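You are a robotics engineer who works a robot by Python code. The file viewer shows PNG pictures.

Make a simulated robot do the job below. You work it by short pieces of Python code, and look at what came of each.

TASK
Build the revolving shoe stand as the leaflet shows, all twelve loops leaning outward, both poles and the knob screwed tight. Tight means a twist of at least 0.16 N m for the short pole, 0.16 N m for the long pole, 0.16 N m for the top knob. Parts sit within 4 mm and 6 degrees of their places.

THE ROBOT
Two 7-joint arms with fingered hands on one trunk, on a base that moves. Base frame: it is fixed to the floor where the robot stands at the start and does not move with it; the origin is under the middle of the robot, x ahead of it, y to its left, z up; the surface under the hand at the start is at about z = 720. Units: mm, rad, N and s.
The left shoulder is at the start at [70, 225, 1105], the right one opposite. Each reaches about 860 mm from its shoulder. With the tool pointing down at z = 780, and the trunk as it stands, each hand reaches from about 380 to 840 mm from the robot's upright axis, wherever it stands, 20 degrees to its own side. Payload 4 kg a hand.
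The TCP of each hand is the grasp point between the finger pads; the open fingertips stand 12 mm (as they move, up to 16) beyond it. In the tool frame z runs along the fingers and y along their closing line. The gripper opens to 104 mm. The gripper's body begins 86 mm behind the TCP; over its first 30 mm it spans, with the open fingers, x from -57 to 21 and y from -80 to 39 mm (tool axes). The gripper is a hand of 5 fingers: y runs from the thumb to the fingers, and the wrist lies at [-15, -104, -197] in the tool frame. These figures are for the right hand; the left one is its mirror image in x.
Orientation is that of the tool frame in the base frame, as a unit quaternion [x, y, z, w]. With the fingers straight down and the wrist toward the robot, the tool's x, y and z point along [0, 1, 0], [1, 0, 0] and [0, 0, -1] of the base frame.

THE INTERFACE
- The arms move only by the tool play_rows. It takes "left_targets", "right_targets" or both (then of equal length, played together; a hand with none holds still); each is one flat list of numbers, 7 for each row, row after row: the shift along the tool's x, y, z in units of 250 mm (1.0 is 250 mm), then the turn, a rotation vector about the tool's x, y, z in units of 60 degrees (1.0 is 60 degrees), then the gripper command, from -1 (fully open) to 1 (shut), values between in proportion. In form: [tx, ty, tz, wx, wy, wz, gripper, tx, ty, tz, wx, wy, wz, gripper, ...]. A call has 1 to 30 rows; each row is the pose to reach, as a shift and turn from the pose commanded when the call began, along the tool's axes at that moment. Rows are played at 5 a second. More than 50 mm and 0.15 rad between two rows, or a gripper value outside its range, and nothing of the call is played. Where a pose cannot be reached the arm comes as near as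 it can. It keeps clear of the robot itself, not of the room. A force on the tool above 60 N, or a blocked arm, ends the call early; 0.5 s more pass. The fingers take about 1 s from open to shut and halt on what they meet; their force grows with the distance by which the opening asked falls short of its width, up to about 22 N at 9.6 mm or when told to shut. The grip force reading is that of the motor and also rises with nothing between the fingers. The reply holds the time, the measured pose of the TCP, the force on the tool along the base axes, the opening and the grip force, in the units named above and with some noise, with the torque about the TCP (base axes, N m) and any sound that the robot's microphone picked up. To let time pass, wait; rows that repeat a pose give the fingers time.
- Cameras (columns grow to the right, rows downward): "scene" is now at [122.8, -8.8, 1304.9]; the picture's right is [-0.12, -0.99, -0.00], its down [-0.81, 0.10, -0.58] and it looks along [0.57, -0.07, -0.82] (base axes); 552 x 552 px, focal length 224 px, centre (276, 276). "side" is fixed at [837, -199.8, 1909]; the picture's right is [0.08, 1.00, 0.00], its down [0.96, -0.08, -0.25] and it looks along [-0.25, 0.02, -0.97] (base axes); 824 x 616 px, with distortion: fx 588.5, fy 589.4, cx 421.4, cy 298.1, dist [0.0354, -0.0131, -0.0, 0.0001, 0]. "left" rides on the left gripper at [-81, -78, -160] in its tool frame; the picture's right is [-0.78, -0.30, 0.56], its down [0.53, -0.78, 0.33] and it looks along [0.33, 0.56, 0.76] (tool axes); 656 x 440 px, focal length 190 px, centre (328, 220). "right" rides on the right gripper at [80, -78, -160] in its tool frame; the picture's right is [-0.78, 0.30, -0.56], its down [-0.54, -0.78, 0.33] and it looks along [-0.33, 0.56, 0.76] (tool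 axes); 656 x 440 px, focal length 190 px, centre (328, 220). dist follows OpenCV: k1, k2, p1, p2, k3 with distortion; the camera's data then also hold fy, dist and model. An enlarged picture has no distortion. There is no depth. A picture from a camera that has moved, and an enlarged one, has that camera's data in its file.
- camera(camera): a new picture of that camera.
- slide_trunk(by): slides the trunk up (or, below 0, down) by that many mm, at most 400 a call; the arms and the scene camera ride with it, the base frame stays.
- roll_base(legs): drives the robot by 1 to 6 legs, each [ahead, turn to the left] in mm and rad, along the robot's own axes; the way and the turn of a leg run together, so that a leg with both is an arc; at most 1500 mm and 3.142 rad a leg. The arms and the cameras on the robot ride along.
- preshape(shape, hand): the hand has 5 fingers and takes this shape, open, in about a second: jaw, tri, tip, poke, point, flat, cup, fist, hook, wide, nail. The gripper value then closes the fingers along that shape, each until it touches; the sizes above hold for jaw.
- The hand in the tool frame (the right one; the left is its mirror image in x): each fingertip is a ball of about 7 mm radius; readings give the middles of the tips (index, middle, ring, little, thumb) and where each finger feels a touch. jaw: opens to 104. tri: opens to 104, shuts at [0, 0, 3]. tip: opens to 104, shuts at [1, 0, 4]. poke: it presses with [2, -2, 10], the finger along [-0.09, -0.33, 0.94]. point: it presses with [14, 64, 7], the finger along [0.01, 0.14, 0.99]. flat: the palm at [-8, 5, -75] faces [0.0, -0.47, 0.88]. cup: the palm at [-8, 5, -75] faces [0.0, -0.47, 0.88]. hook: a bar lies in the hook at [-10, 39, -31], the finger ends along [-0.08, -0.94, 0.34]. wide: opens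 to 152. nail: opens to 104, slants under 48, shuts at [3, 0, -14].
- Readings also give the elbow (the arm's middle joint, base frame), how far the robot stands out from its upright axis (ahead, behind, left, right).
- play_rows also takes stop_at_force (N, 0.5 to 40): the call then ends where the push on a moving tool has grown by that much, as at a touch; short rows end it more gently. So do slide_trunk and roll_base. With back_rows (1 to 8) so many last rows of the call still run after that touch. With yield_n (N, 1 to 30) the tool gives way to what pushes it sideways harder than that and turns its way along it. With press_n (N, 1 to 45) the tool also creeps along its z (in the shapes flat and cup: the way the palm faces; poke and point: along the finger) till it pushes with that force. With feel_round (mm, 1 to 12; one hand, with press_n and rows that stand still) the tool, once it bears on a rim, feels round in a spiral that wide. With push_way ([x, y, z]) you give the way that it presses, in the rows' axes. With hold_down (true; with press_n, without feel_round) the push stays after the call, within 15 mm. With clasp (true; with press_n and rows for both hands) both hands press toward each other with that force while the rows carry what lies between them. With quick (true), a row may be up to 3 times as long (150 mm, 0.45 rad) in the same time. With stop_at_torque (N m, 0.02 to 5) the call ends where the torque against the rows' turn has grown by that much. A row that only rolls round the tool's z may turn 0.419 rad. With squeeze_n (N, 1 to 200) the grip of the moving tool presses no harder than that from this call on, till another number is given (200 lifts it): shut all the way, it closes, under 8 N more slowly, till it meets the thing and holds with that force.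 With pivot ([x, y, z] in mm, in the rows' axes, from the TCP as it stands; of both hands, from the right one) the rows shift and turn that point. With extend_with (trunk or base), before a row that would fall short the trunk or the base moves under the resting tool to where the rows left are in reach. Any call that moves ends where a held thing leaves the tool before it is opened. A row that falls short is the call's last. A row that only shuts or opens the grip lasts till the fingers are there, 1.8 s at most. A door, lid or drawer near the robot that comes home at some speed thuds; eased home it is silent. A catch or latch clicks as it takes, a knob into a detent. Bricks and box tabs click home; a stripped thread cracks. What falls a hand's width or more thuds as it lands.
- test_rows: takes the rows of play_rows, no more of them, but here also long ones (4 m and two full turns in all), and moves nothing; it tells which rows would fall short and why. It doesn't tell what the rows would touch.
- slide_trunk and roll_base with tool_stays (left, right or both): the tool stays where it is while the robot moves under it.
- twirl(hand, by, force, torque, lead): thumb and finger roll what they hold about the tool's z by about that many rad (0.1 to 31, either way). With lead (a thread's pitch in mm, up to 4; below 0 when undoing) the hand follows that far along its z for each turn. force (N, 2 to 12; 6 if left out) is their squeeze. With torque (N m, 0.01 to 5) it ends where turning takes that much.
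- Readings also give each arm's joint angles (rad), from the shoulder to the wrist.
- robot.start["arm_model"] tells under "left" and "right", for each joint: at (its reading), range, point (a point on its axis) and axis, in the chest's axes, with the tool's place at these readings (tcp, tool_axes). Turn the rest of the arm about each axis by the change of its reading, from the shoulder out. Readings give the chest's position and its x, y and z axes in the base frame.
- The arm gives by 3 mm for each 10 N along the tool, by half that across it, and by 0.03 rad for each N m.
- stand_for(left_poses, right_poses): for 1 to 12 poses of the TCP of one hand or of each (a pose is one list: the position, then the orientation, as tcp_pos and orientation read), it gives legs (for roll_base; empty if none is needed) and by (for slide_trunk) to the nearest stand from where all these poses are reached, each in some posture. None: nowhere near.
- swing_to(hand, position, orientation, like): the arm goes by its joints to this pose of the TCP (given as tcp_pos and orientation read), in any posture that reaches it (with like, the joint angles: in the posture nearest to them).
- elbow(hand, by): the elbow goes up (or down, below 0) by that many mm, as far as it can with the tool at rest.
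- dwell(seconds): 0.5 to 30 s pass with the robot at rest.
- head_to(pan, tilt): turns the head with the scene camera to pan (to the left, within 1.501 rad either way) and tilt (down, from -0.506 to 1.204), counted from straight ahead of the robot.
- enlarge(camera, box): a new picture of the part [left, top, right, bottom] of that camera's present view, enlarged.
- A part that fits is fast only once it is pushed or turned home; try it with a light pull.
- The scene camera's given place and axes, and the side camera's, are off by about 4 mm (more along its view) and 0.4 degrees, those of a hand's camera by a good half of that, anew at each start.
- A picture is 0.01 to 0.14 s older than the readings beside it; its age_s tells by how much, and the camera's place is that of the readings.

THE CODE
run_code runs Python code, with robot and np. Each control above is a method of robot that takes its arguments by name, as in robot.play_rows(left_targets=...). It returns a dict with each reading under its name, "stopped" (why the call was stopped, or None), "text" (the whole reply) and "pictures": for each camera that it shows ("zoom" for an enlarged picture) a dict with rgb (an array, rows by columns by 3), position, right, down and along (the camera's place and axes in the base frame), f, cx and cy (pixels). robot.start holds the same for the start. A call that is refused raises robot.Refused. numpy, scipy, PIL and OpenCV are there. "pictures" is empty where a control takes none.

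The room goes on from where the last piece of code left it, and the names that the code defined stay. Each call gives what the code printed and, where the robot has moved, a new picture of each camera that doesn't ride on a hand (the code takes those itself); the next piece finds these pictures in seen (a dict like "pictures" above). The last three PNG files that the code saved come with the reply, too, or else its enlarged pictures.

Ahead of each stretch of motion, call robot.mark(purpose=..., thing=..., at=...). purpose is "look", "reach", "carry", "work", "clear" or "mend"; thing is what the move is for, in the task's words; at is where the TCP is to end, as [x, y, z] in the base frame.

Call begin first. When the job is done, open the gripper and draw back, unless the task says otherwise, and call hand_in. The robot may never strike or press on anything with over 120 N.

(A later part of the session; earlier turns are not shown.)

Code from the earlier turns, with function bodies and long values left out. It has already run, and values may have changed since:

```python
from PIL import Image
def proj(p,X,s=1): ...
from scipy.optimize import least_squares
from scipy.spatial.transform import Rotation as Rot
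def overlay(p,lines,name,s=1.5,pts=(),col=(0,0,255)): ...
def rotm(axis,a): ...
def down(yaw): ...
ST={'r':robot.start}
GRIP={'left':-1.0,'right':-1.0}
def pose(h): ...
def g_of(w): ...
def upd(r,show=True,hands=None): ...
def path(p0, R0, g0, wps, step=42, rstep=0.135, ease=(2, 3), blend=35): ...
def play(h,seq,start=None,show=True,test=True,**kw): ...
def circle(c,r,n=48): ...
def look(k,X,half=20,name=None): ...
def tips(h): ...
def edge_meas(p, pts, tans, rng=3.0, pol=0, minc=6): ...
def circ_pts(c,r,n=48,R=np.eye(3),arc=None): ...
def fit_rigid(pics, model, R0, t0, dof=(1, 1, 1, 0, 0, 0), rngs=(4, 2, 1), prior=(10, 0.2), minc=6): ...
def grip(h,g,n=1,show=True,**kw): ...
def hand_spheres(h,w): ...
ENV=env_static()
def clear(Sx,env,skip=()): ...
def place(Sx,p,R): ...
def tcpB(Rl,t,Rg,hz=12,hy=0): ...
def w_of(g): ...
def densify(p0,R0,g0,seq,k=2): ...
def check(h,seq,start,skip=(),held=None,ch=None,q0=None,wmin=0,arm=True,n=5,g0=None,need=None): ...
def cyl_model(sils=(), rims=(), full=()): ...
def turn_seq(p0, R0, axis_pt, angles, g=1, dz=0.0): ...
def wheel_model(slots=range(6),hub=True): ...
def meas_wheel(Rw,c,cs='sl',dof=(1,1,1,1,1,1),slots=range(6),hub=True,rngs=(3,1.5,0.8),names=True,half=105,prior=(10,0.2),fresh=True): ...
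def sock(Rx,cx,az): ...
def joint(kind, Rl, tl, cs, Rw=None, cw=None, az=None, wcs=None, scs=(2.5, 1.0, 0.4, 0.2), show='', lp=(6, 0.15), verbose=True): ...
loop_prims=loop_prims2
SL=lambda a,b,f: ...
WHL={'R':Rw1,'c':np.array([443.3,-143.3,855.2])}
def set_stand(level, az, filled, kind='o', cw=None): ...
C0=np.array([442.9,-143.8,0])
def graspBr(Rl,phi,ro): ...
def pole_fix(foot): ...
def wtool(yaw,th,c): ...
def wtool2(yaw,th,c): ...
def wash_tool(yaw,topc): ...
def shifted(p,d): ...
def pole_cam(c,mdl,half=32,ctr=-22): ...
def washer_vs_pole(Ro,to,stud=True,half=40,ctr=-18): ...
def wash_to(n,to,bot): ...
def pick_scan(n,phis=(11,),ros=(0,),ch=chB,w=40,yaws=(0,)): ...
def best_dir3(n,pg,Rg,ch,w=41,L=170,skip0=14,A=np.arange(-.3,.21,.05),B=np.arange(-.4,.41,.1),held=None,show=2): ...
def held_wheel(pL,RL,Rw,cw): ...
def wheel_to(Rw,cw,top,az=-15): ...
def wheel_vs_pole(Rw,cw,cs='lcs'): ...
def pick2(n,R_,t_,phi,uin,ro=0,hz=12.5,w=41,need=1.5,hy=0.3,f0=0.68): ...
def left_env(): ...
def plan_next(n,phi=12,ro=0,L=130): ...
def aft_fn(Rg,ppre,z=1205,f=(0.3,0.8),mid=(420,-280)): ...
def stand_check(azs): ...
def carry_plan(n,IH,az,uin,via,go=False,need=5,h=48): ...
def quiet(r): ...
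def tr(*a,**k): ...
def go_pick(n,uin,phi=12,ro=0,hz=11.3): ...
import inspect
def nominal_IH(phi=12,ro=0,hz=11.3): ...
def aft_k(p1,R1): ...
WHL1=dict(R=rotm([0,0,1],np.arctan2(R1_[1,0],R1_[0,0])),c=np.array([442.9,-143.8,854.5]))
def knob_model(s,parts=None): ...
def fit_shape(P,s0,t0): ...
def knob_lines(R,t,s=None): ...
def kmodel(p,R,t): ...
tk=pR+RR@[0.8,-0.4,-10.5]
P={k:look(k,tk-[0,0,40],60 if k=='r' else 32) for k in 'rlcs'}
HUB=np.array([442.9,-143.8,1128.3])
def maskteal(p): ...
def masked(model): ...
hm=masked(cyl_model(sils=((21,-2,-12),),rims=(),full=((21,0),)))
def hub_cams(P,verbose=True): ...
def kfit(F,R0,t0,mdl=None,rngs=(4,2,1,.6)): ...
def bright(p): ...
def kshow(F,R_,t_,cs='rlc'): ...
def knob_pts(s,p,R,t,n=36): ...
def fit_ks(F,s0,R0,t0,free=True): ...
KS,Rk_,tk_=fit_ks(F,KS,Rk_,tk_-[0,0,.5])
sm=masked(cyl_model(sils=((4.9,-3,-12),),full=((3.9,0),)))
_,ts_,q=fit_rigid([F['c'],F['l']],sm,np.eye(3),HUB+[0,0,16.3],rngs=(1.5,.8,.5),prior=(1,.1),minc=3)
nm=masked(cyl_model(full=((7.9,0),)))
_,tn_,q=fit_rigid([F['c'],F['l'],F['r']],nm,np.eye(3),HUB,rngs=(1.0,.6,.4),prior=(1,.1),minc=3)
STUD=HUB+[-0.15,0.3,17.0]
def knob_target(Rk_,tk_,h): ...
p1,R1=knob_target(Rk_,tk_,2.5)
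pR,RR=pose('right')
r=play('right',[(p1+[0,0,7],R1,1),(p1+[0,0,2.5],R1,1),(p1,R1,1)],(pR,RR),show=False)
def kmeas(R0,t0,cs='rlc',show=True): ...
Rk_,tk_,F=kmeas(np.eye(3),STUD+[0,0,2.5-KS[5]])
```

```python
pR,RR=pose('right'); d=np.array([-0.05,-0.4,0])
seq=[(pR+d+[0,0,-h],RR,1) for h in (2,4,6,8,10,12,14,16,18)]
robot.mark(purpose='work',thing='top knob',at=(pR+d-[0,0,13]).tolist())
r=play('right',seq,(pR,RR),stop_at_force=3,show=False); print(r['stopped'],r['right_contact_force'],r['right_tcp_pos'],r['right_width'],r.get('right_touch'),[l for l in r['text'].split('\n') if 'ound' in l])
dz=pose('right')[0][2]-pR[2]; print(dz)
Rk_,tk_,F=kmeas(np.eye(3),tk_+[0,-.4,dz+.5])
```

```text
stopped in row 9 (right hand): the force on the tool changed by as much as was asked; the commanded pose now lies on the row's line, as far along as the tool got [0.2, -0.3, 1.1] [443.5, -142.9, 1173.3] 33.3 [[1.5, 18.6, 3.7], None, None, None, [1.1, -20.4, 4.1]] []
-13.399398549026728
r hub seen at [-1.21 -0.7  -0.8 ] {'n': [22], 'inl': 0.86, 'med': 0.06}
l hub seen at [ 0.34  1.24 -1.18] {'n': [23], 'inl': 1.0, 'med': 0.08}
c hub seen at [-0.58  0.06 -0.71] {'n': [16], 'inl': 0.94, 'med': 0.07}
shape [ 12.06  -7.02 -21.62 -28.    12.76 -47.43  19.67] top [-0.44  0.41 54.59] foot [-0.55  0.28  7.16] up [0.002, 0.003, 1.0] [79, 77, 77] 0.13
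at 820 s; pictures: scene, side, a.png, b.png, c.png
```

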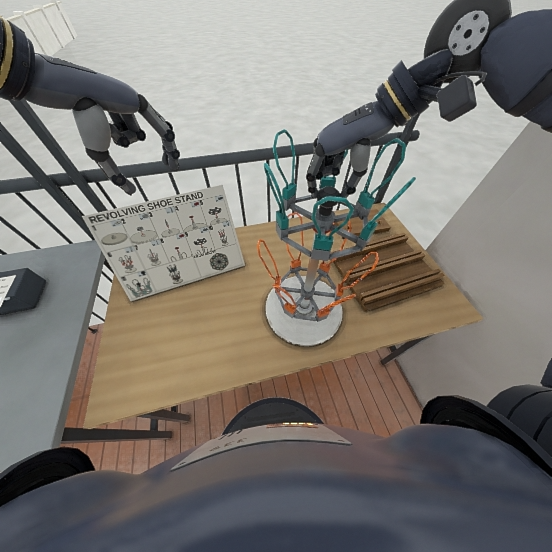

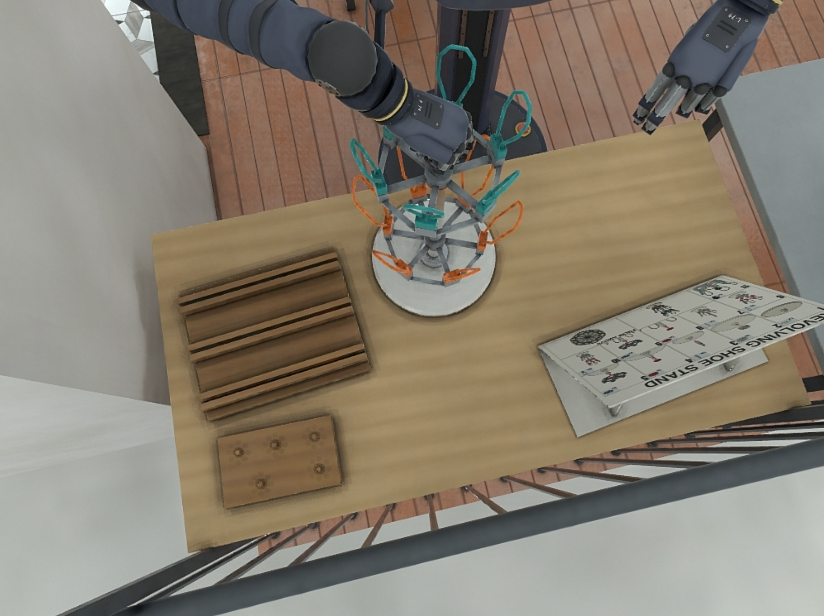

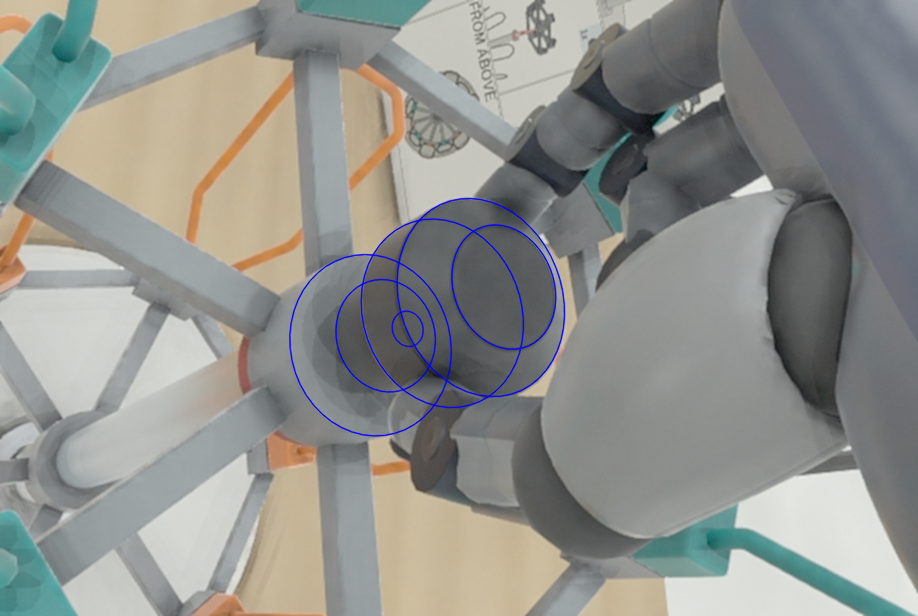

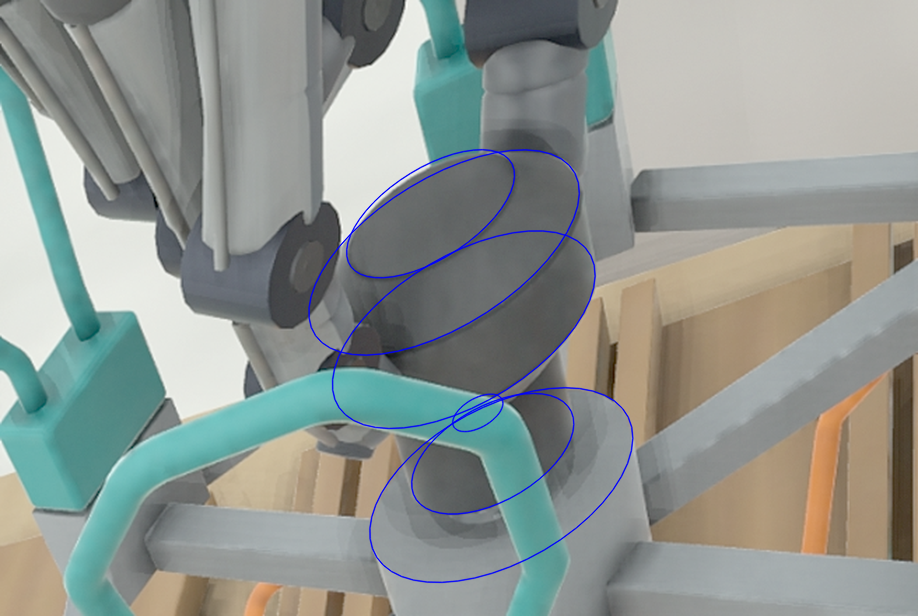

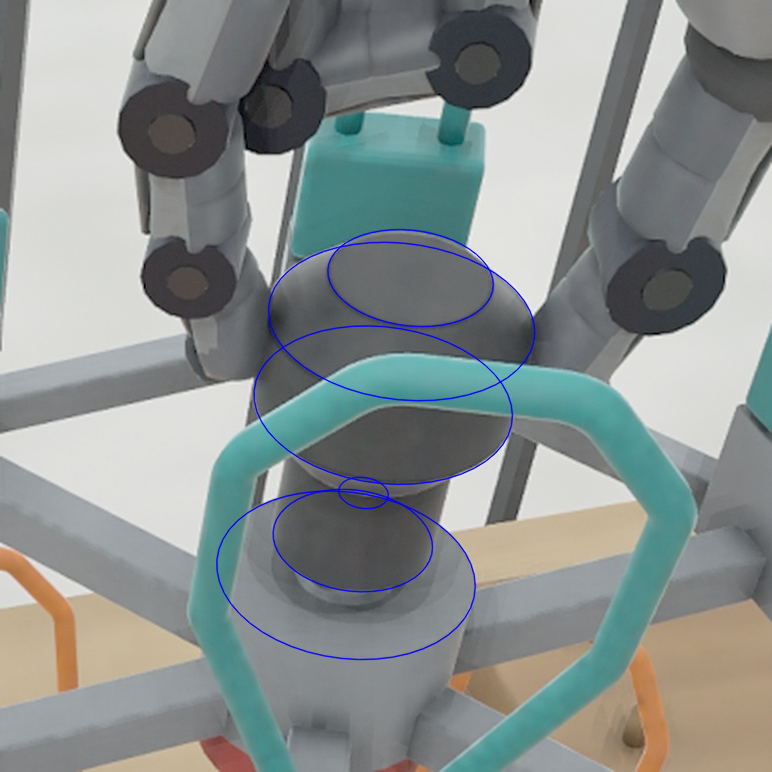

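```python
pR,RR=pose('right'); z_before=tk_[2]
robot.mark(purpose='work',thing='top knob',at=(pR-[0,0,5.5]).tolist())
r=upd(robot.twirl(hand='right',by=23,force=8,lead=1.5),False); GRIP['right']=g_of(r['right_width'])
print(r['text'])
Rk_,tk_,F=kmeas(np.eye(3),tk_+[0,0,pose('right')[0][2]-pR[2]])
```

```text
clock: 907.2
left_tcp_pos: [430.0, 140.1, 1238.3]
left_orientation: [0.913, 0.406, 0.018, 0.041]
left_contact_force: [0.4, 0.0, 1.2]
left_mean force: [0.2, -0.05, -0.25]
left_wrist_torque: [-0.02, 0.03, 0.0]
left_width: 57.3
left_finger_force: 0.1
left_shape: tri
left_fingertips: [[-8.6, 35.0, 4.3], [8.9, 35.7, 4.0], [25.4, -7.4, -56.1], [35.5, -7.7, -61.8], [0.1, -37.3, 2.6]]
left_joint angles: [1.606, 0.86, -0.869, 2.04, -1.541, 1.548, -2.681]
left_elbow: [272.4, 469.5, 1238.7]
right_tcp_pos: [441.6, -142.6, 1167.3]
right_orientation: [0.381, 0.924, 0.015, -0.007]
right_contact_force: [-0.2, -0.8, -0.5]
right_mean force: [0.05, 0.42, 0.09]
right_wrist_torque: [-0.01, 0.02, 0.01]
right_width: 47.9
right_finger_force: 0.0
right_shape: tip
right_fingertips: [[-0.3, 31.3, 4.1], [-9.4, -3.2, -47.7], [-24.9, -7.7, -56.0], [-37.1, -7.7, -62.1], [-0.5, -30.5, 2.2]]
right_joint angles: [1.984, 1.018, -1.574, 2.068, 1.747, -1.124, 0.339]
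right_elbow: [224.5, -495.6, 1294.0]
trunk travel left (down, up): [-713.0, 227.0]
robot x, y, heading: [-26.2, 2.6, 0.005]
stands out: [525.0, 270.0, 544.0, 561.0]
chest position: [-23.9, 0.4, 1218.8]
chest axes: [[1.0, 0.0064, -0.0001], [-0.0064, 1.0, 0.0], [0.0001, 0.0, 1.0]]
head pan, tilt: [-0.117, 0.955]
fingers rolled: 20.56
strokes: 32
stopped: it turns too hard, or the strokes slip, at about 0.58 N m
r hub seen at [-0.95 -0.22 -0.56] {'n': [18], 'inl': 0.89, 'med': 0.07}
l hub seen at [ 0.13  1.39 -1.45] {'n': [25], 'inl': 1.0, 'med': 0.04}
c hub seen at [-0.58  0.35 -0.85] {'n': [26], 'inl': 0.96, 'med': 0.07}
shape [ 12.06  -7.02 -21.62 -28.    12.76 -47.43  19.67] top [ 0.04 -0.02 48.36] foot [-0.18  0.11  0.93] up [0.005, -0.003, 1.0] [90, 109, 85] 0.11
at 907 s; pictures: scene, side, a.png, b.png, c.png
```

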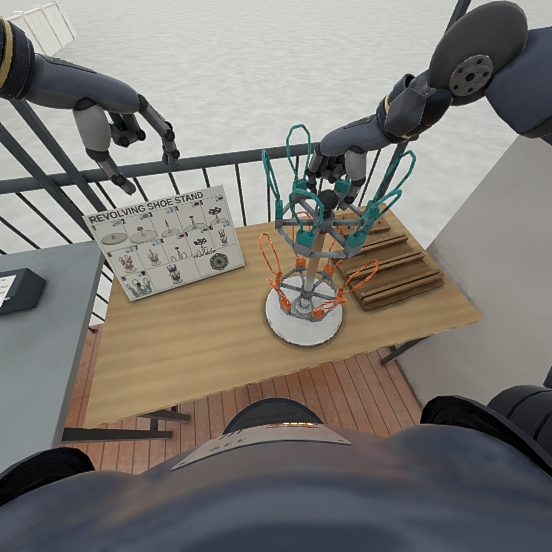

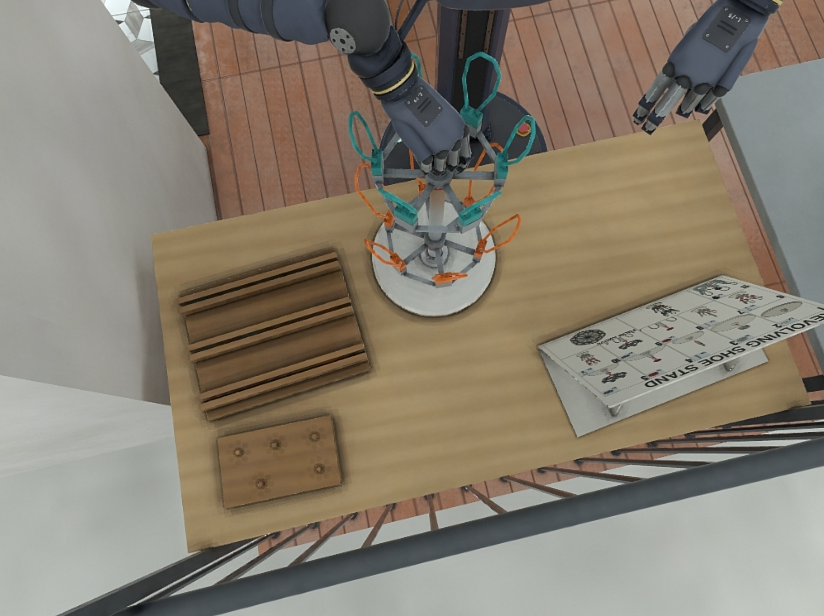

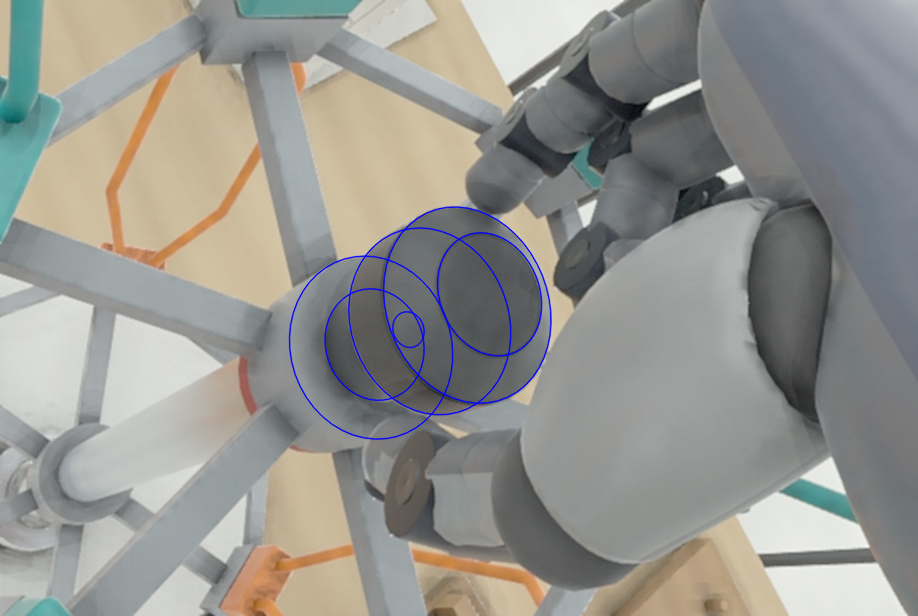

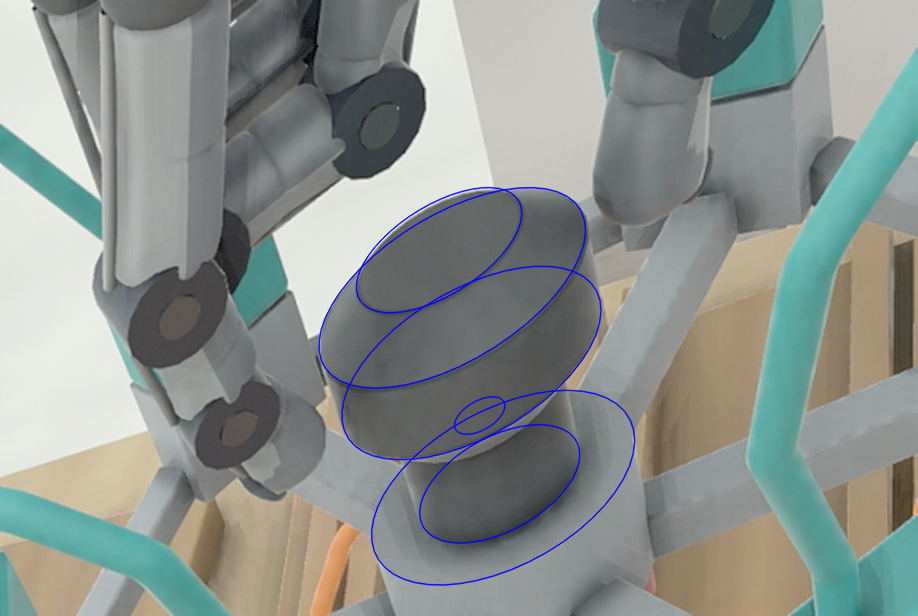

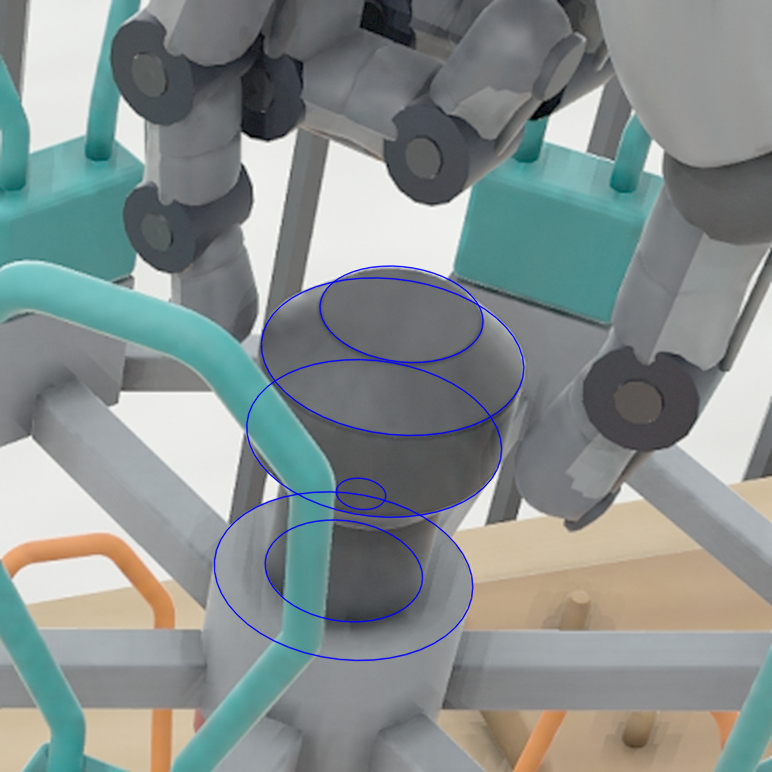

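```python
def scan_wheel(R0,c0,cs):
    F=[look(k+'_w',[c0],105) for k in cs]; best=[]
    for a in range(-30,30,3):
        R=rotm([0,0,1],np.radians(a))@R0; R_,t_,q=fit_rigid(F,wheel_model(range(6),True),R,c0,dof=(1,1,1,0,0,1),rngs=(3,1.5),prior=(1,.05),minc=4); best.append((q['inl']*sum(q['n']),a,R_,t_))
    best.sort(key=lambda x:-x[0]); print([(round(b[0]),b[1]) for b in best[:5]]); return meas_wheel(best[0][2],best[0][3],cs,names=False,rngs=(2,1.2,.8),prior=(1.5,.05))
WHL['R'],WHL['c']=scan_wheel(WHL['R'],WHL['c'],'lcs')
WHL1['R'],WHL1['c']=scan_wheel(WHL1['R'],WHL1['c'],'lcs')
print(ENV['base'])
for k,n in zip('cs','ab'):
    p=look(k,np.array([443,-144,760.]),70 if k=='c' else 100); b=ENV['base'][0]
    overlay(p,circle([*C0[:2],b[4]],b[2],96),n+'.png',s=1.4)
```

```text
[(153, -21), (135, 24), (133, -24), (130, -3), (129, 21)]
wheel lcs [ 442.86 -142.89 1128.08] az 83.56 up [0.0061, 0.0014, 1.0] {'n': [113, 107, 94], 'inl': 0.55, 'med': 0.33}
[(156, -9), (132, -6), (129, -12), (118, -3), (118, 6)]
wheel lcs [ 443.27 -143.67  855.04] az 125.3 up [-0.0169, -0.0054, 0.9998] {'n': [93, 118, 136], 'inl': 0.5, 'med': 0.41}
[('cyl', array([ 443.09, -142.03,  774.41]), 130, 720.0, 738.4), ('cyl', array([ 443.09, -142.03,  774.41]), 28, 738, 758.4)]
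at 907 s; pictures: a.png, b.png
```

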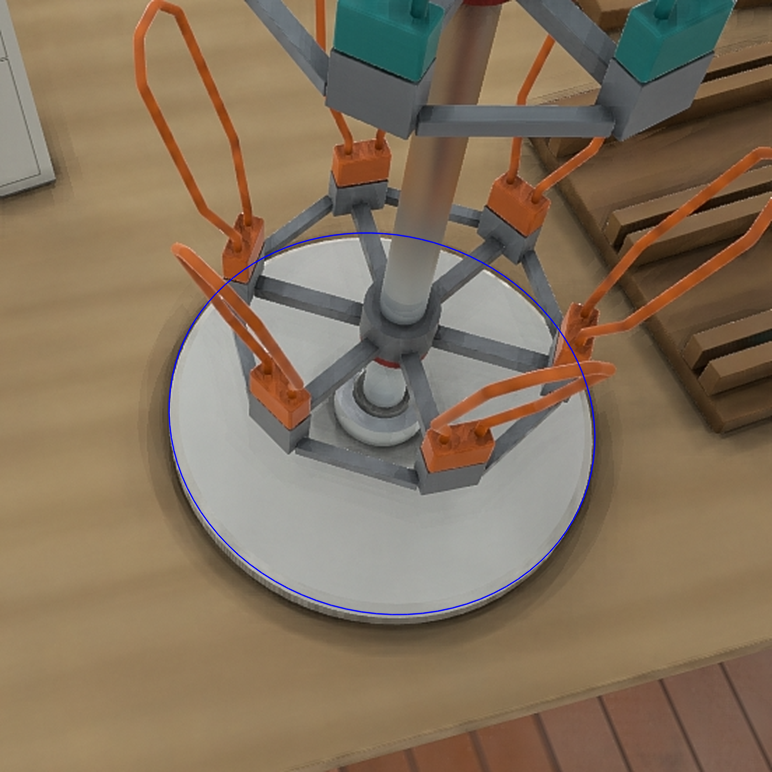

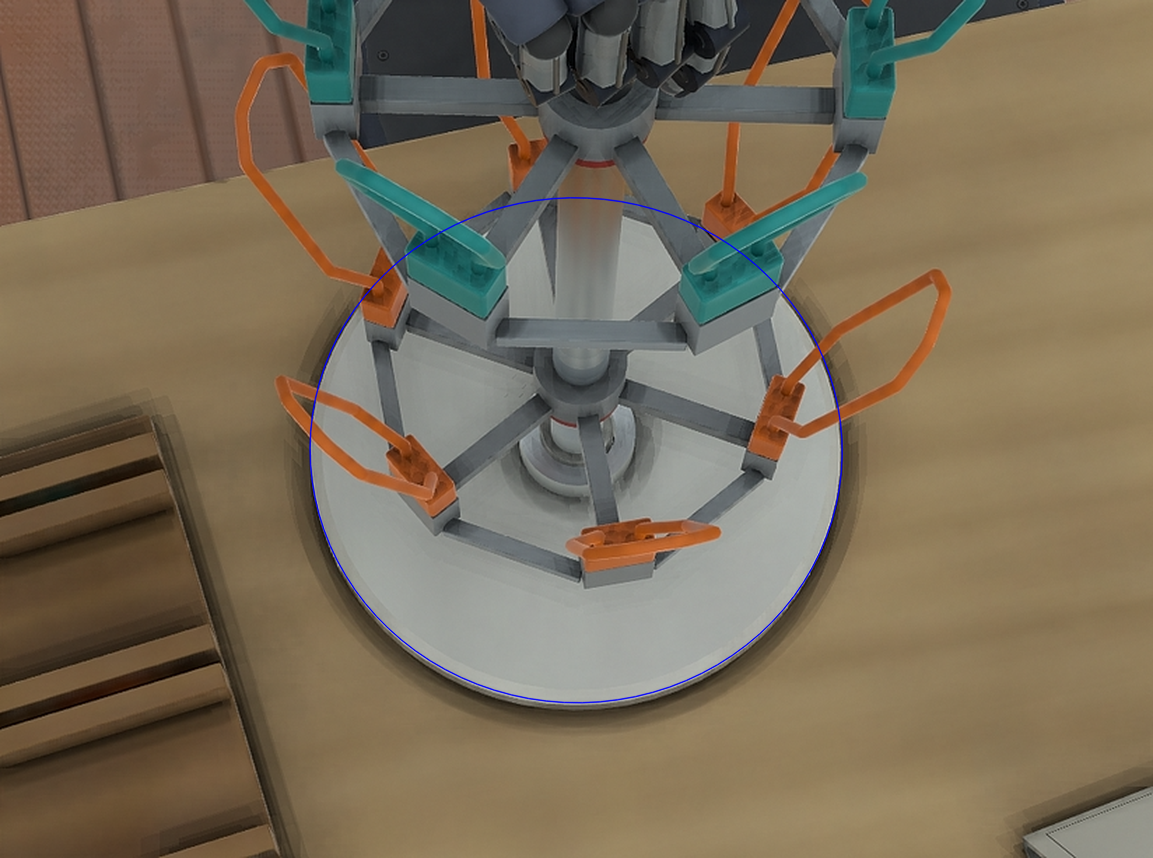

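```python
print({k:v for k,v in r.items() if 'ound' in k or 'mic' in k})
set_stand(2,83.6,(0,-60,-120,-180,-240,-300),'t'); set_stand(1,125.3,(0,-60,-120,-180,-240,-300),'o')
pR,RR=pose('right'); yaw=np.degrees(np.arctan2(RR[1,1],RR[0,1])); Rn=down(yaw)
p=look('r',HUB+[0,0,35],60); _,t_,q=fit_rigid([p],masked(lambda p,R,t:knob_pts(KS,p,R,t)),np.eye(3),tk_,dof=(1,1,0,0,0,0),rngs=(2.5,1.2,.6),minc=2.5); print(t_,q)
ax=np.array([t_[0],t_[1],1166.0]); pg=ax-Rn@[0.5,-0.2,0]; print(yaw,pg-pR)
robot.mark(purpose='work',thing='top knob',at=pg.tolist())
r=play('right',[(pg,Rn,GRIP['right']),(pg,Rn,1)],(pR,RR),squeeze_n=16,show=False)
print(r['stopped'],r['right_width'],r['right_finger_force'],r.get('right_touch'),r['right_contact_force'],r['right_wrist_torque'])
```

```text
{}
[ 441.43 -144.11 1176.66] {'n': [92], 'inl': 0.89, 'med': 0.14}
45.05371888908146 [ 1.11 -0.2  -2.04]
None 35.1 9.0 [[-0.2, 18.7, 3.6], None, None, None, [-0.1, -20.9, 2.7]] [0.1, 0.2, -0.1] [0.0, 0.04, 0.01]
at 909 s; pictures: scene, side, 4599_zoom.png
```

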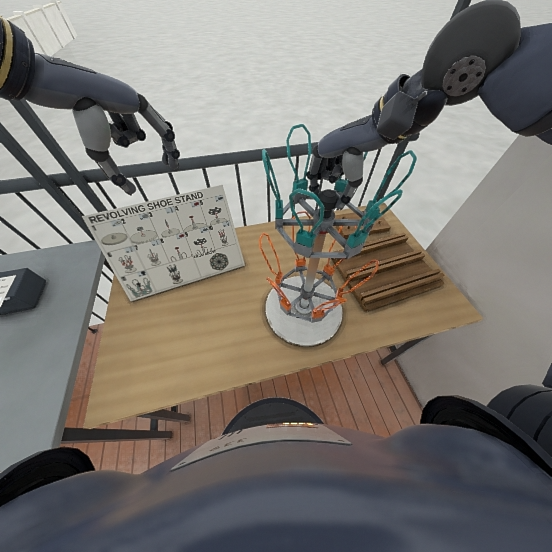

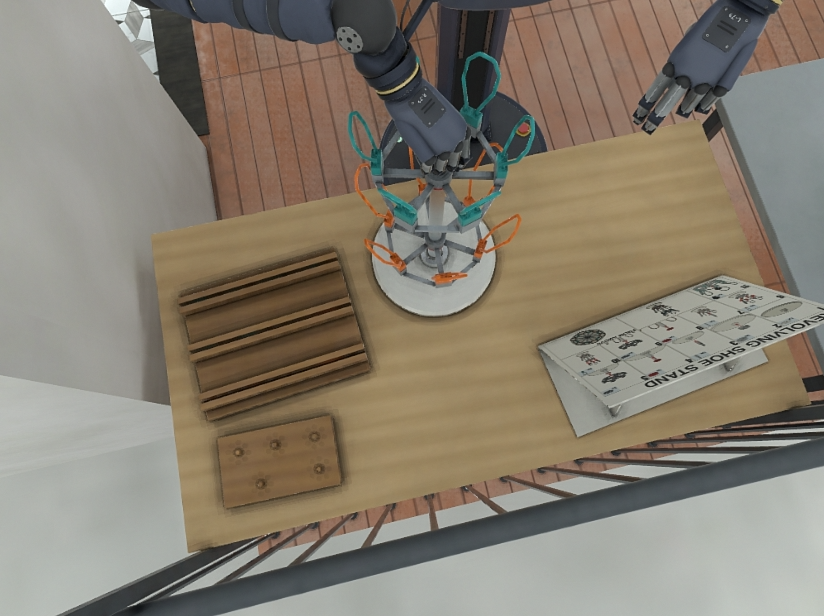

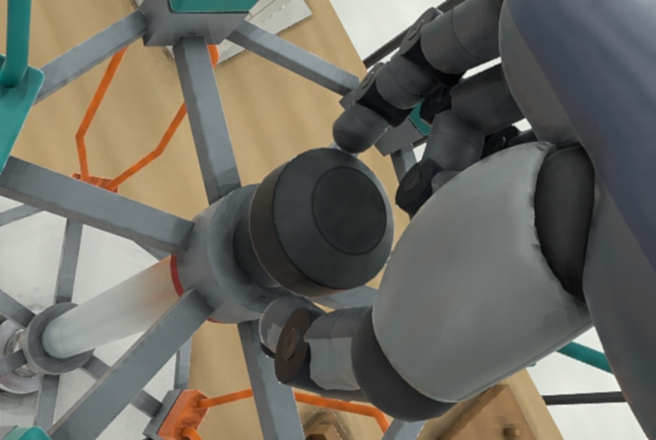

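```python
pR,RR=pose('right'); tc=np.array(r['right_touch'][0])+np.array(r['right_touch'][4]); axp=pR+RR@(tc/2)
seq=turn_seq(pR,RR,axp,np.arange(1,17)*0.025)
r=play('right',seq,(pR,RR),show=False,stop_at_torque=0.24,squeeze_n=16)
p2,R2_=pose('right'); print(r['stopped'],'turned deg',np.degrees(Rot.from_matrix(RR.T@R2_).as_rotvec()),r['right_wrist_torque'],r['right_finger_force'],r['right_width'],r.get('right_touch'),r['right_contact_force'],[l for l in r['text'].split('\n') if 'ound' in l])
```

```text
stopped in row 9 (right hand): the torque grew by the amount asked; the commanded pose is now the measured one turned deg [ 0.27  0.08 10.56] [0.02, -0.02, 0.28] 16.2 32.8 [[0.8, 17.5, 4.3], None, None, None, [-2.6, -21.4, 3.0]] [-0.1, 0.1, 1.1] []
at 911 s; pictures: scene, side
```

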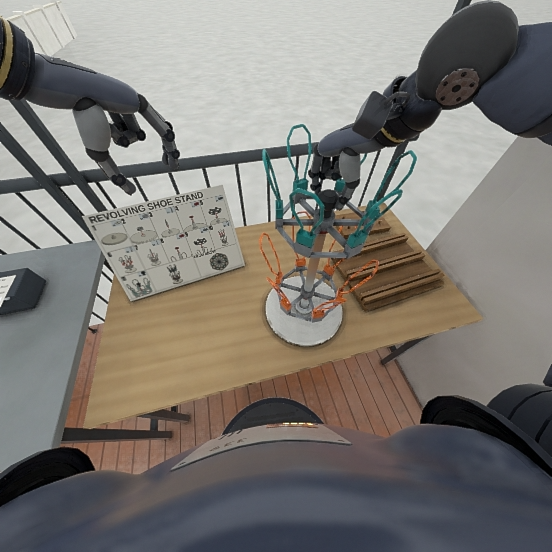

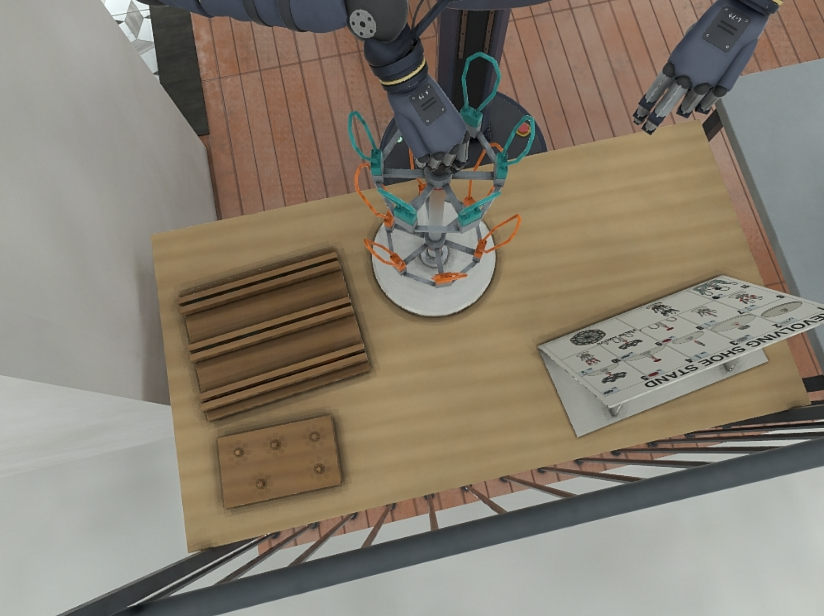

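```python
z=robot.enlarge(camera='scene',box=[185,235,245,290])['pictures']['zoom']; Image.fromarray(z['rgb']).resize((900,900),Image.LANCZOS).save('a.png')
z=robot.enlarge(camera='scene',box=[105,230,245,310])['pictures']['zoom']; Image.fromarray(z['rgb']).resize((z['rgb'].shape[1]*2,z['rgb'].shape[0]*2),Image.LANCZOS).save('b.png')
z=robot.enlarge(camera='side',box=[555,315,630,370])['pictures']['zoom']; Image.fromarray(z['rgb']).save('c.png')
```

```text
at 911 s; pictures: a.png, b.png, c.png
```

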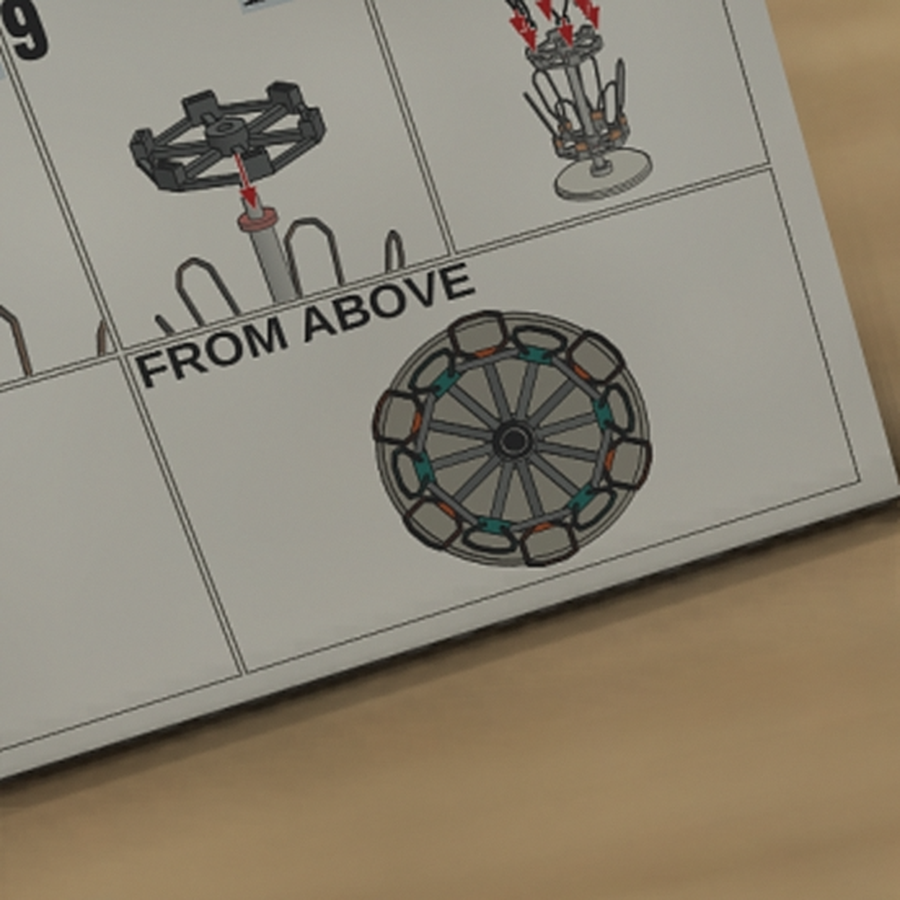

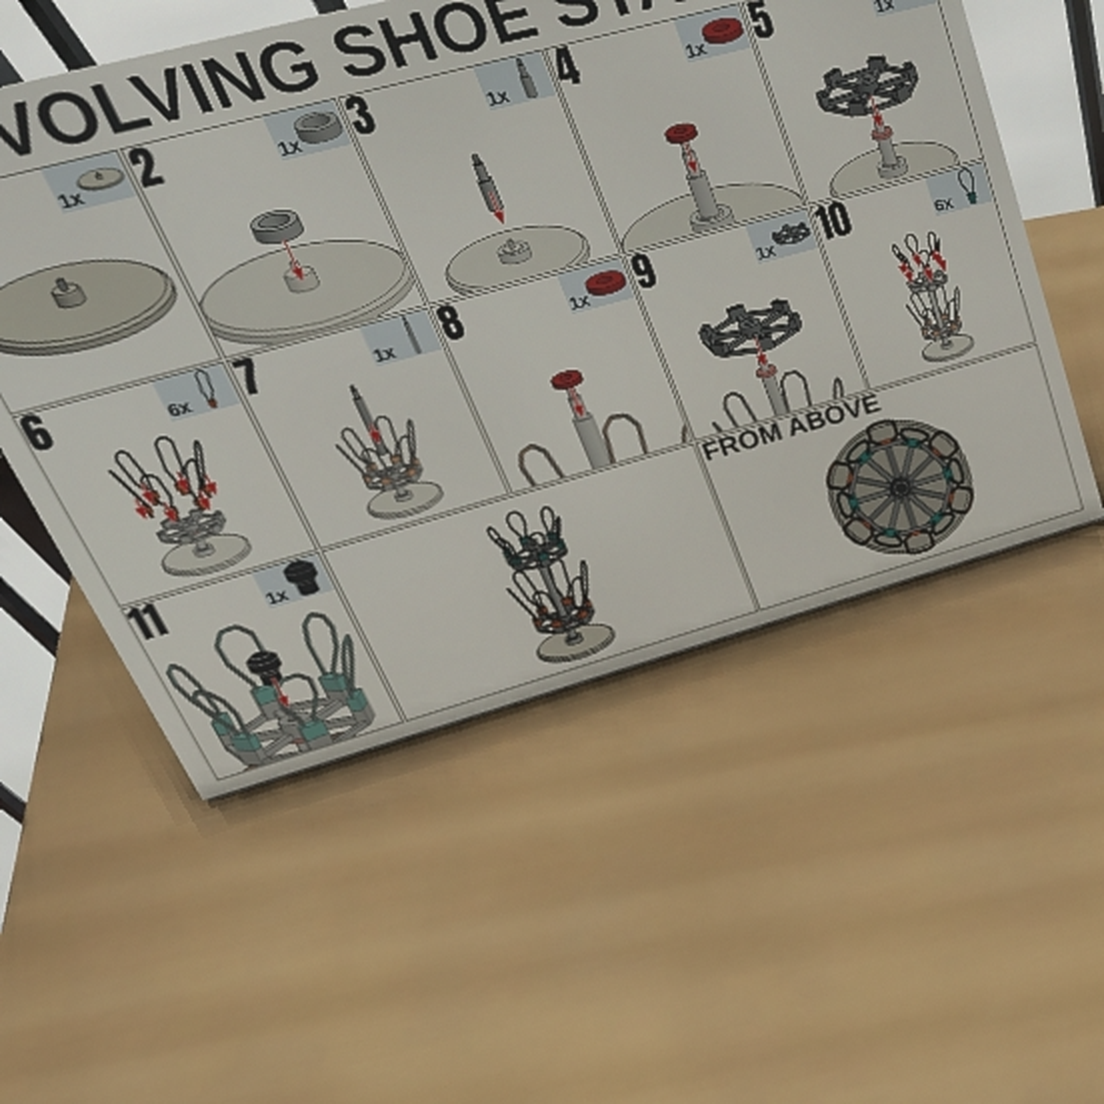

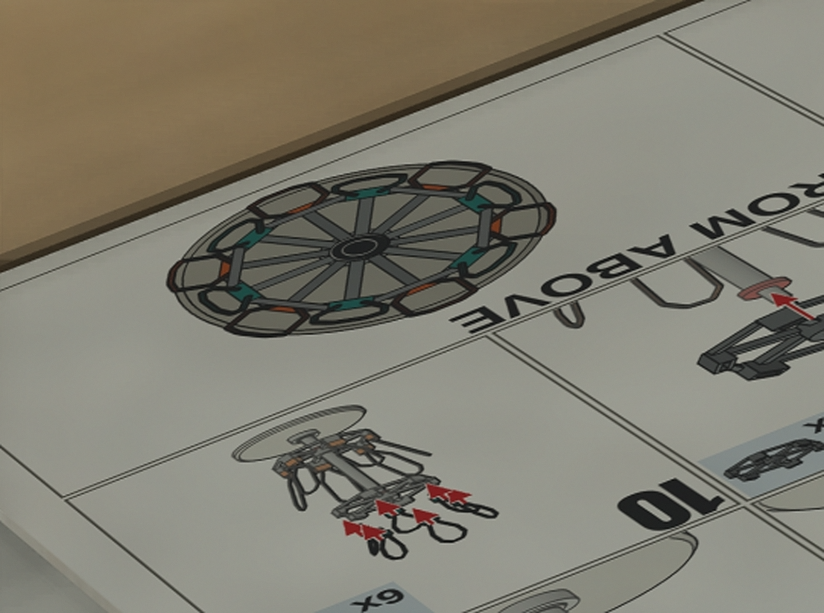

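```python
def loop_azs(W,azs,kind,cs='lcs'):
    out=[]
    for az in azs:
        Rs,ts=sock(W['R'],W['c'],az); R2,t2=joint(kind,Rs,ts,cs,scs=(3,1,.3),lp=(2,.05),verbose=False)
        out.append((R2,t2)); a=np.degrees(np.arctan2(t2[1]-C0[1],t2[0]-C0[0]))
        print(az,'az',round(a,1),'mod',round(a%60,1),'r',round(np.hypot(*(t2-C0)[:2]),1),'z',round(t2[2],1),'in slot',(Rs.T@(t2-ts)).round(1),np.degrees(Rot.from_matrix(Rs.T@R2).as_rotvec()).round(1),{k:v[1] for k,v in ST['q'].items() if k!='w'})
    return out
LU=loop_azs(WHL,(144,84,24,-36,-96,-156),'t')
WHL1['R']=rotm([0,0,1],np.arctan2(WHL1['R'][1,0],WHL1['R'][0,0])); WHL1['c']=np.array([442.9,-143.8,854.5])
LS=loop_azs(WHL1,(125,65,5,-55,-115,-175),'o')
for i,(R_,t_) in enumerate(LU): ENV[f'U{i}']=loop_prims('t',R_,t_)
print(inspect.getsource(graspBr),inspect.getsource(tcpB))
```

```text
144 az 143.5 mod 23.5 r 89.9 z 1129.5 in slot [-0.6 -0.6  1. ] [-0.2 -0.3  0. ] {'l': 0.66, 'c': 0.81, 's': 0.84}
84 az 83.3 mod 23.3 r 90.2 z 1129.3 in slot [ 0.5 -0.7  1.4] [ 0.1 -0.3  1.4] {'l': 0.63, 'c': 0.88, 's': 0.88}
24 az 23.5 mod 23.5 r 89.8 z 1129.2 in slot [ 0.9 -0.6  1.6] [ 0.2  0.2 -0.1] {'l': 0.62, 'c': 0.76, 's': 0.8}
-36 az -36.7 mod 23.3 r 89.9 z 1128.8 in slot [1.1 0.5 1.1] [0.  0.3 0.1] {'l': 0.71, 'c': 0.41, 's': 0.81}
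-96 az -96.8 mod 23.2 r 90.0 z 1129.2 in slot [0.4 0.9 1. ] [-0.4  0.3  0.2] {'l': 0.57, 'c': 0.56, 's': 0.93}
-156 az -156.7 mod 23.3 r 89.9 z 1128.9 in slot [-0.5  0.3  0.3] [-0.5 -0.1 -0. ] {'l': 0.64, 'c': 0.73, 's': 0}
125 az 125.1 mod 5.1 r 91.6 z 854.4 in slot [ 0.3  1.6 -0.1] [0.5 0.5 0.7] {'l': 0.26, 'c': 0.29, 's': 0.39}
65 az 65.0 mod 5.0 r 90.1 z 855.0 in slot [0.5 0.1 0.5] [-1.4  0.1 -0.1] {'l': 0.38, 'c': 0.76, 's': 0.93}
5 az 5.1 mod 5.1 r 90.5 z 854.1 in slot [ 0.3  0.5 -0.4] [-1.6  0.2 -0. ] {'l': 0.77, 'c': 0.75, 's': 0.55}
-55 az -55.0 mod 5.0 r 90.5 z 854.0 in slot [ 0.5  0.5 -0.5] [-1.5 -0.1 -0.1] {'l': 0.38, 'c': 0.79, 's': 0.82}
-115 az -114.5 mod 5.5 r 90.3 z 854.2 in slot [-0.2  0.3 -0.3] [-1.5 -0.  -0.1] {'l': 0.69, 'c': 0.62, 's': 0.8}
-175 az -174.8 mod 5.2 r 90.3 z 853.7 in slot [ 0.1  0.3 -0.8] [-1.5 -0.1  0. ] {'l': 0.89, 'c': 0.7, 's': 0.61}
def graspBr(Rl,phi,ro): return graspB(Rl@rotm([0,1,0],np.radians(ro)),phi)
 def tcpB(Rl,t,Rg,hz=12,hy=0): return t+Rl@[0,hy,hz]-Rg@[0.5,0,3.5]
at 911 s; pictures: 4750_zoom.png, 4752_zoom.png, 4754_zoom.png
```

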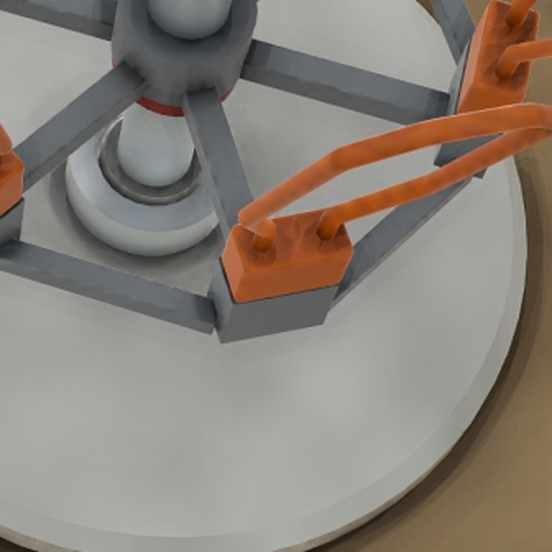

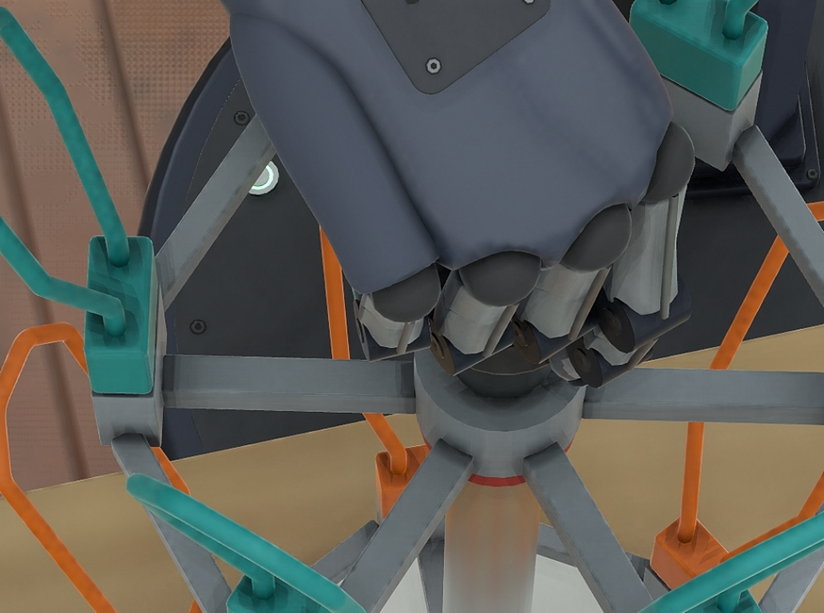

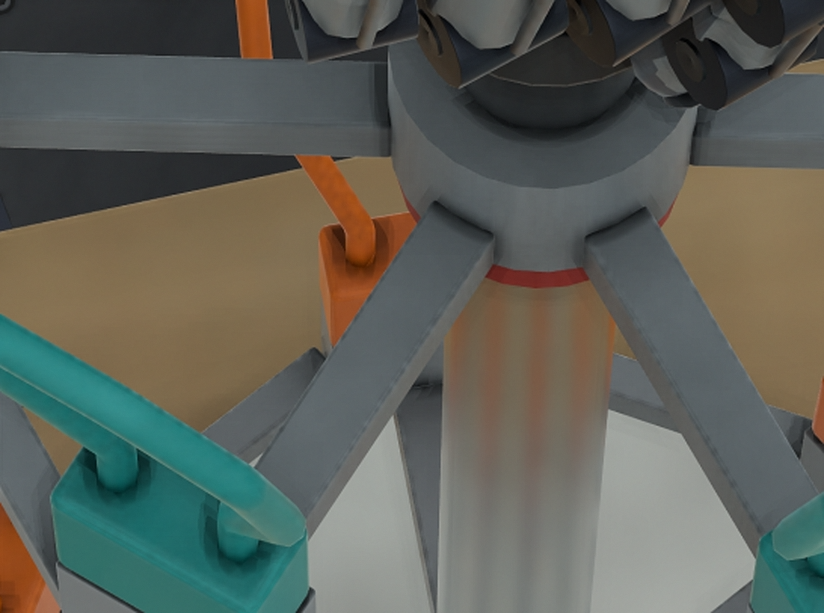

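```python
ENV['knob']=[('cyl',HUB,20,1154,1177),('cyl',HUB,13,1128,1154)]
Rl,tl=LU[0]; Rg_=graspBr(Rl,12,0); pg_=tcpB(Rl,tl,Rg_,hz=12.5,hy=0); rad=np.array([np.cos(np.radians(143.4)),np.sin(np.radians(143.4)),0])
p0,R0=pose('right'); g=g_of(50); print(pg_,p0)
ex=R0[:,0]
wps=[(p0+ex*22+[0,0,4],SL(R0,Rg_,0.3),None),(pg_-rad*30+[0,0,20],Rg_,g_of(44)),(pg_-rad*10+[0,0,5],Rg_,g_of(42)),(pg_,None,None)]
s2=[(p0,R0,g)]+path(p0,R0,g,wps,step=22,ease=(2,3),blend=10,rstep=0.12)
check('right',s2,(p0,R0),g0=g,skip=(),n=8)
for p,R,gg in s2: print((p-pg_).round(0),round(w_of(gg)),clear(place(hand_spheres('right',w_of(gg)),p,R),ENV,())[:2])
```

```text
[ 371.6   -90.99 1145.29] [ 441.61 -142.63 1165.54]
9 rows; ik err 0.0 margin 0.32 j 4 | ['hand-knob:2.1@6', 'hand-U0:5.0@7', 'hand-wheel2:10.7@8', 'hand-U5:19.2@8', 'hand-U1:20.6@5', 'hand-pole2:24.2@0', 'hand-U2:43.0@0', 'hand-U3:47.8@0'] q [ 1.9   1.   -1.54  2.19  1.89 -1.04  0.36]
[ 70. -52.  20.] 50 [(4.2, 'knob'), (24.2, 'pole2')]
[ 66. -46.  21.] 50 [(5.3, 'knob'), (26.1, 'pole2')]
[ 58. -36.  23.] 50 [(9.9, 'knob'), (31.3, 'pole2')]
[ 45. -28.  23.] 48 [(12.8, 'knob'), (28.7, 'U1')]
[ 31. -21.  21.] 45 [(10.6, 'knob'), (24.5, 'U1')]
[ 18. -13.  14.] 43 [(5.1, 'knob'), (12.8, 'U0')]
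[ 8. -6.  6.] 42 [(3.2, 'knob'), (5.6, 'U0')]
[ 2. -2.  2.] 42 [(5.0, 'U0'), (9.2, 'knob')]
[0. 0. 0.] 42 [(5.0, 'U0'), (10.7, 'wheel2')]
at 911 s; pictures: none, as the robot has not moved
```

```python
res=[]
for phi in (8,12):
  for hz in (12.5,14.5):
    Rg_=graspBr(Rl,phi,0); pg_=tcpB(Rl,tl,Rg_,hz=hz,hy=0)
    for a,b in (((30,26),(10,14)),((30,26),(8,10)),((34,26),(14,18)),((26,26),(6,12))):
        wps=[(p0+ex*22+[0,0,4],SL(R0,Rg_,0.3),None),(pg_-rad*a[0]+[0,0,a[1]],Rg_,g_of(44)),(pg_-rad*b[0]+[0,0,b[1]],Rg_,g_of(42)),(pg_,None,None)]
        s=[(p0,R0,g)]+path(p0,R0,g,wps,step=20,ease=(2,3),blend=8,rstep=0.12); D=densify(p0,R0,g,s)[4:]
        c=min(clear(place(hand_spheres('right',w_of(gg)),p,R),ENV,())[0] for p,R,gg in D); res.append((c,phi,hz,a,b,s,pg_,Rg_))
res.sort(key=lambda x:-x[0][0])
for x in res[:6]: print(x[:5])
```

```text
((5.0, 'U0'), 12, 12.5, (30, 26), (10, 14))
((5.0, 'U0'), 12, 12.5, (30, 26), (8, 10))
((5.0, 'U0'), 12, 12.5, (34, 26), (14, 18))
((5.0, 'U0'), 12, 12.5, (26, 26), (6, 12))
((5.0, 'U0'), 12, 14.5, (30, 26), (10, 14))
((5.0, 'U0'), 12, 14.5, (30, 26), (8, 10))
at 911 s; pictures: none, as the robot has not moved
```

```python
c,phi,hz,a,b,s2,pg_,Rg_=res[0]
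check('right',s2,(p0,R0),g0=g,n=6,need=3)
robot.mark(purpose='reach',thing='upper wheel',at=pg_.tolist())
r=play('right',s2,(p0,R0),show=False); print(r['stopped'],r['right_contact_force'],r.get('right_touch'),r['right_width'],pose('right')[0]-pg_)
R2,t2=joint('t',Rl,tl,'rlc',scs=(1.5,.5,.2),lp=(2,.02),show='rc')
f=(tips('right')[[0,4]]-t2)@R2; print(f.round(1)); m=f.mean(0)
if abs(m[1])<3 and 8<m[2]<16 and abs(m[0])<3:
    r=grip('right',1,squeeze_n=8,show=False); print('grip',r['right_width'],r['right_finger_force'],r.get('right_touch'),r['right_contact_force'])
```

```text
10 rows; ik err 0.0 margin 0.32 j 4 | ['hand-knob:4.2@0', 'hand-U0:5.0@7', 'hand-wheel2:10.7@9', 'hand-U5:19.2@9', 'hand-U1:21.0@6', 'hand-pole2:24.2@0'] q [ 1.9   1.   -1.54  2.19  1.89 -1.04  0.36]
None [-0.2, 0.7, -0.3] None 41.8 [ 2.81 -0.08 -1.96]
loop [ 370.68  -89.98 1128.31] moved [ 0.06  0.28 -1.16] turned [-0.05  0.01  0.15] {'r': (312, 0.68), 'l': (366, 0.79), 'c': (484, 0.84), 'w': {}}
[[ 29.   -3.8  10.5]
 [-27.5  -3.3  12.1]]
at 915 s; pictures: scene, side, a.png, b.png
```

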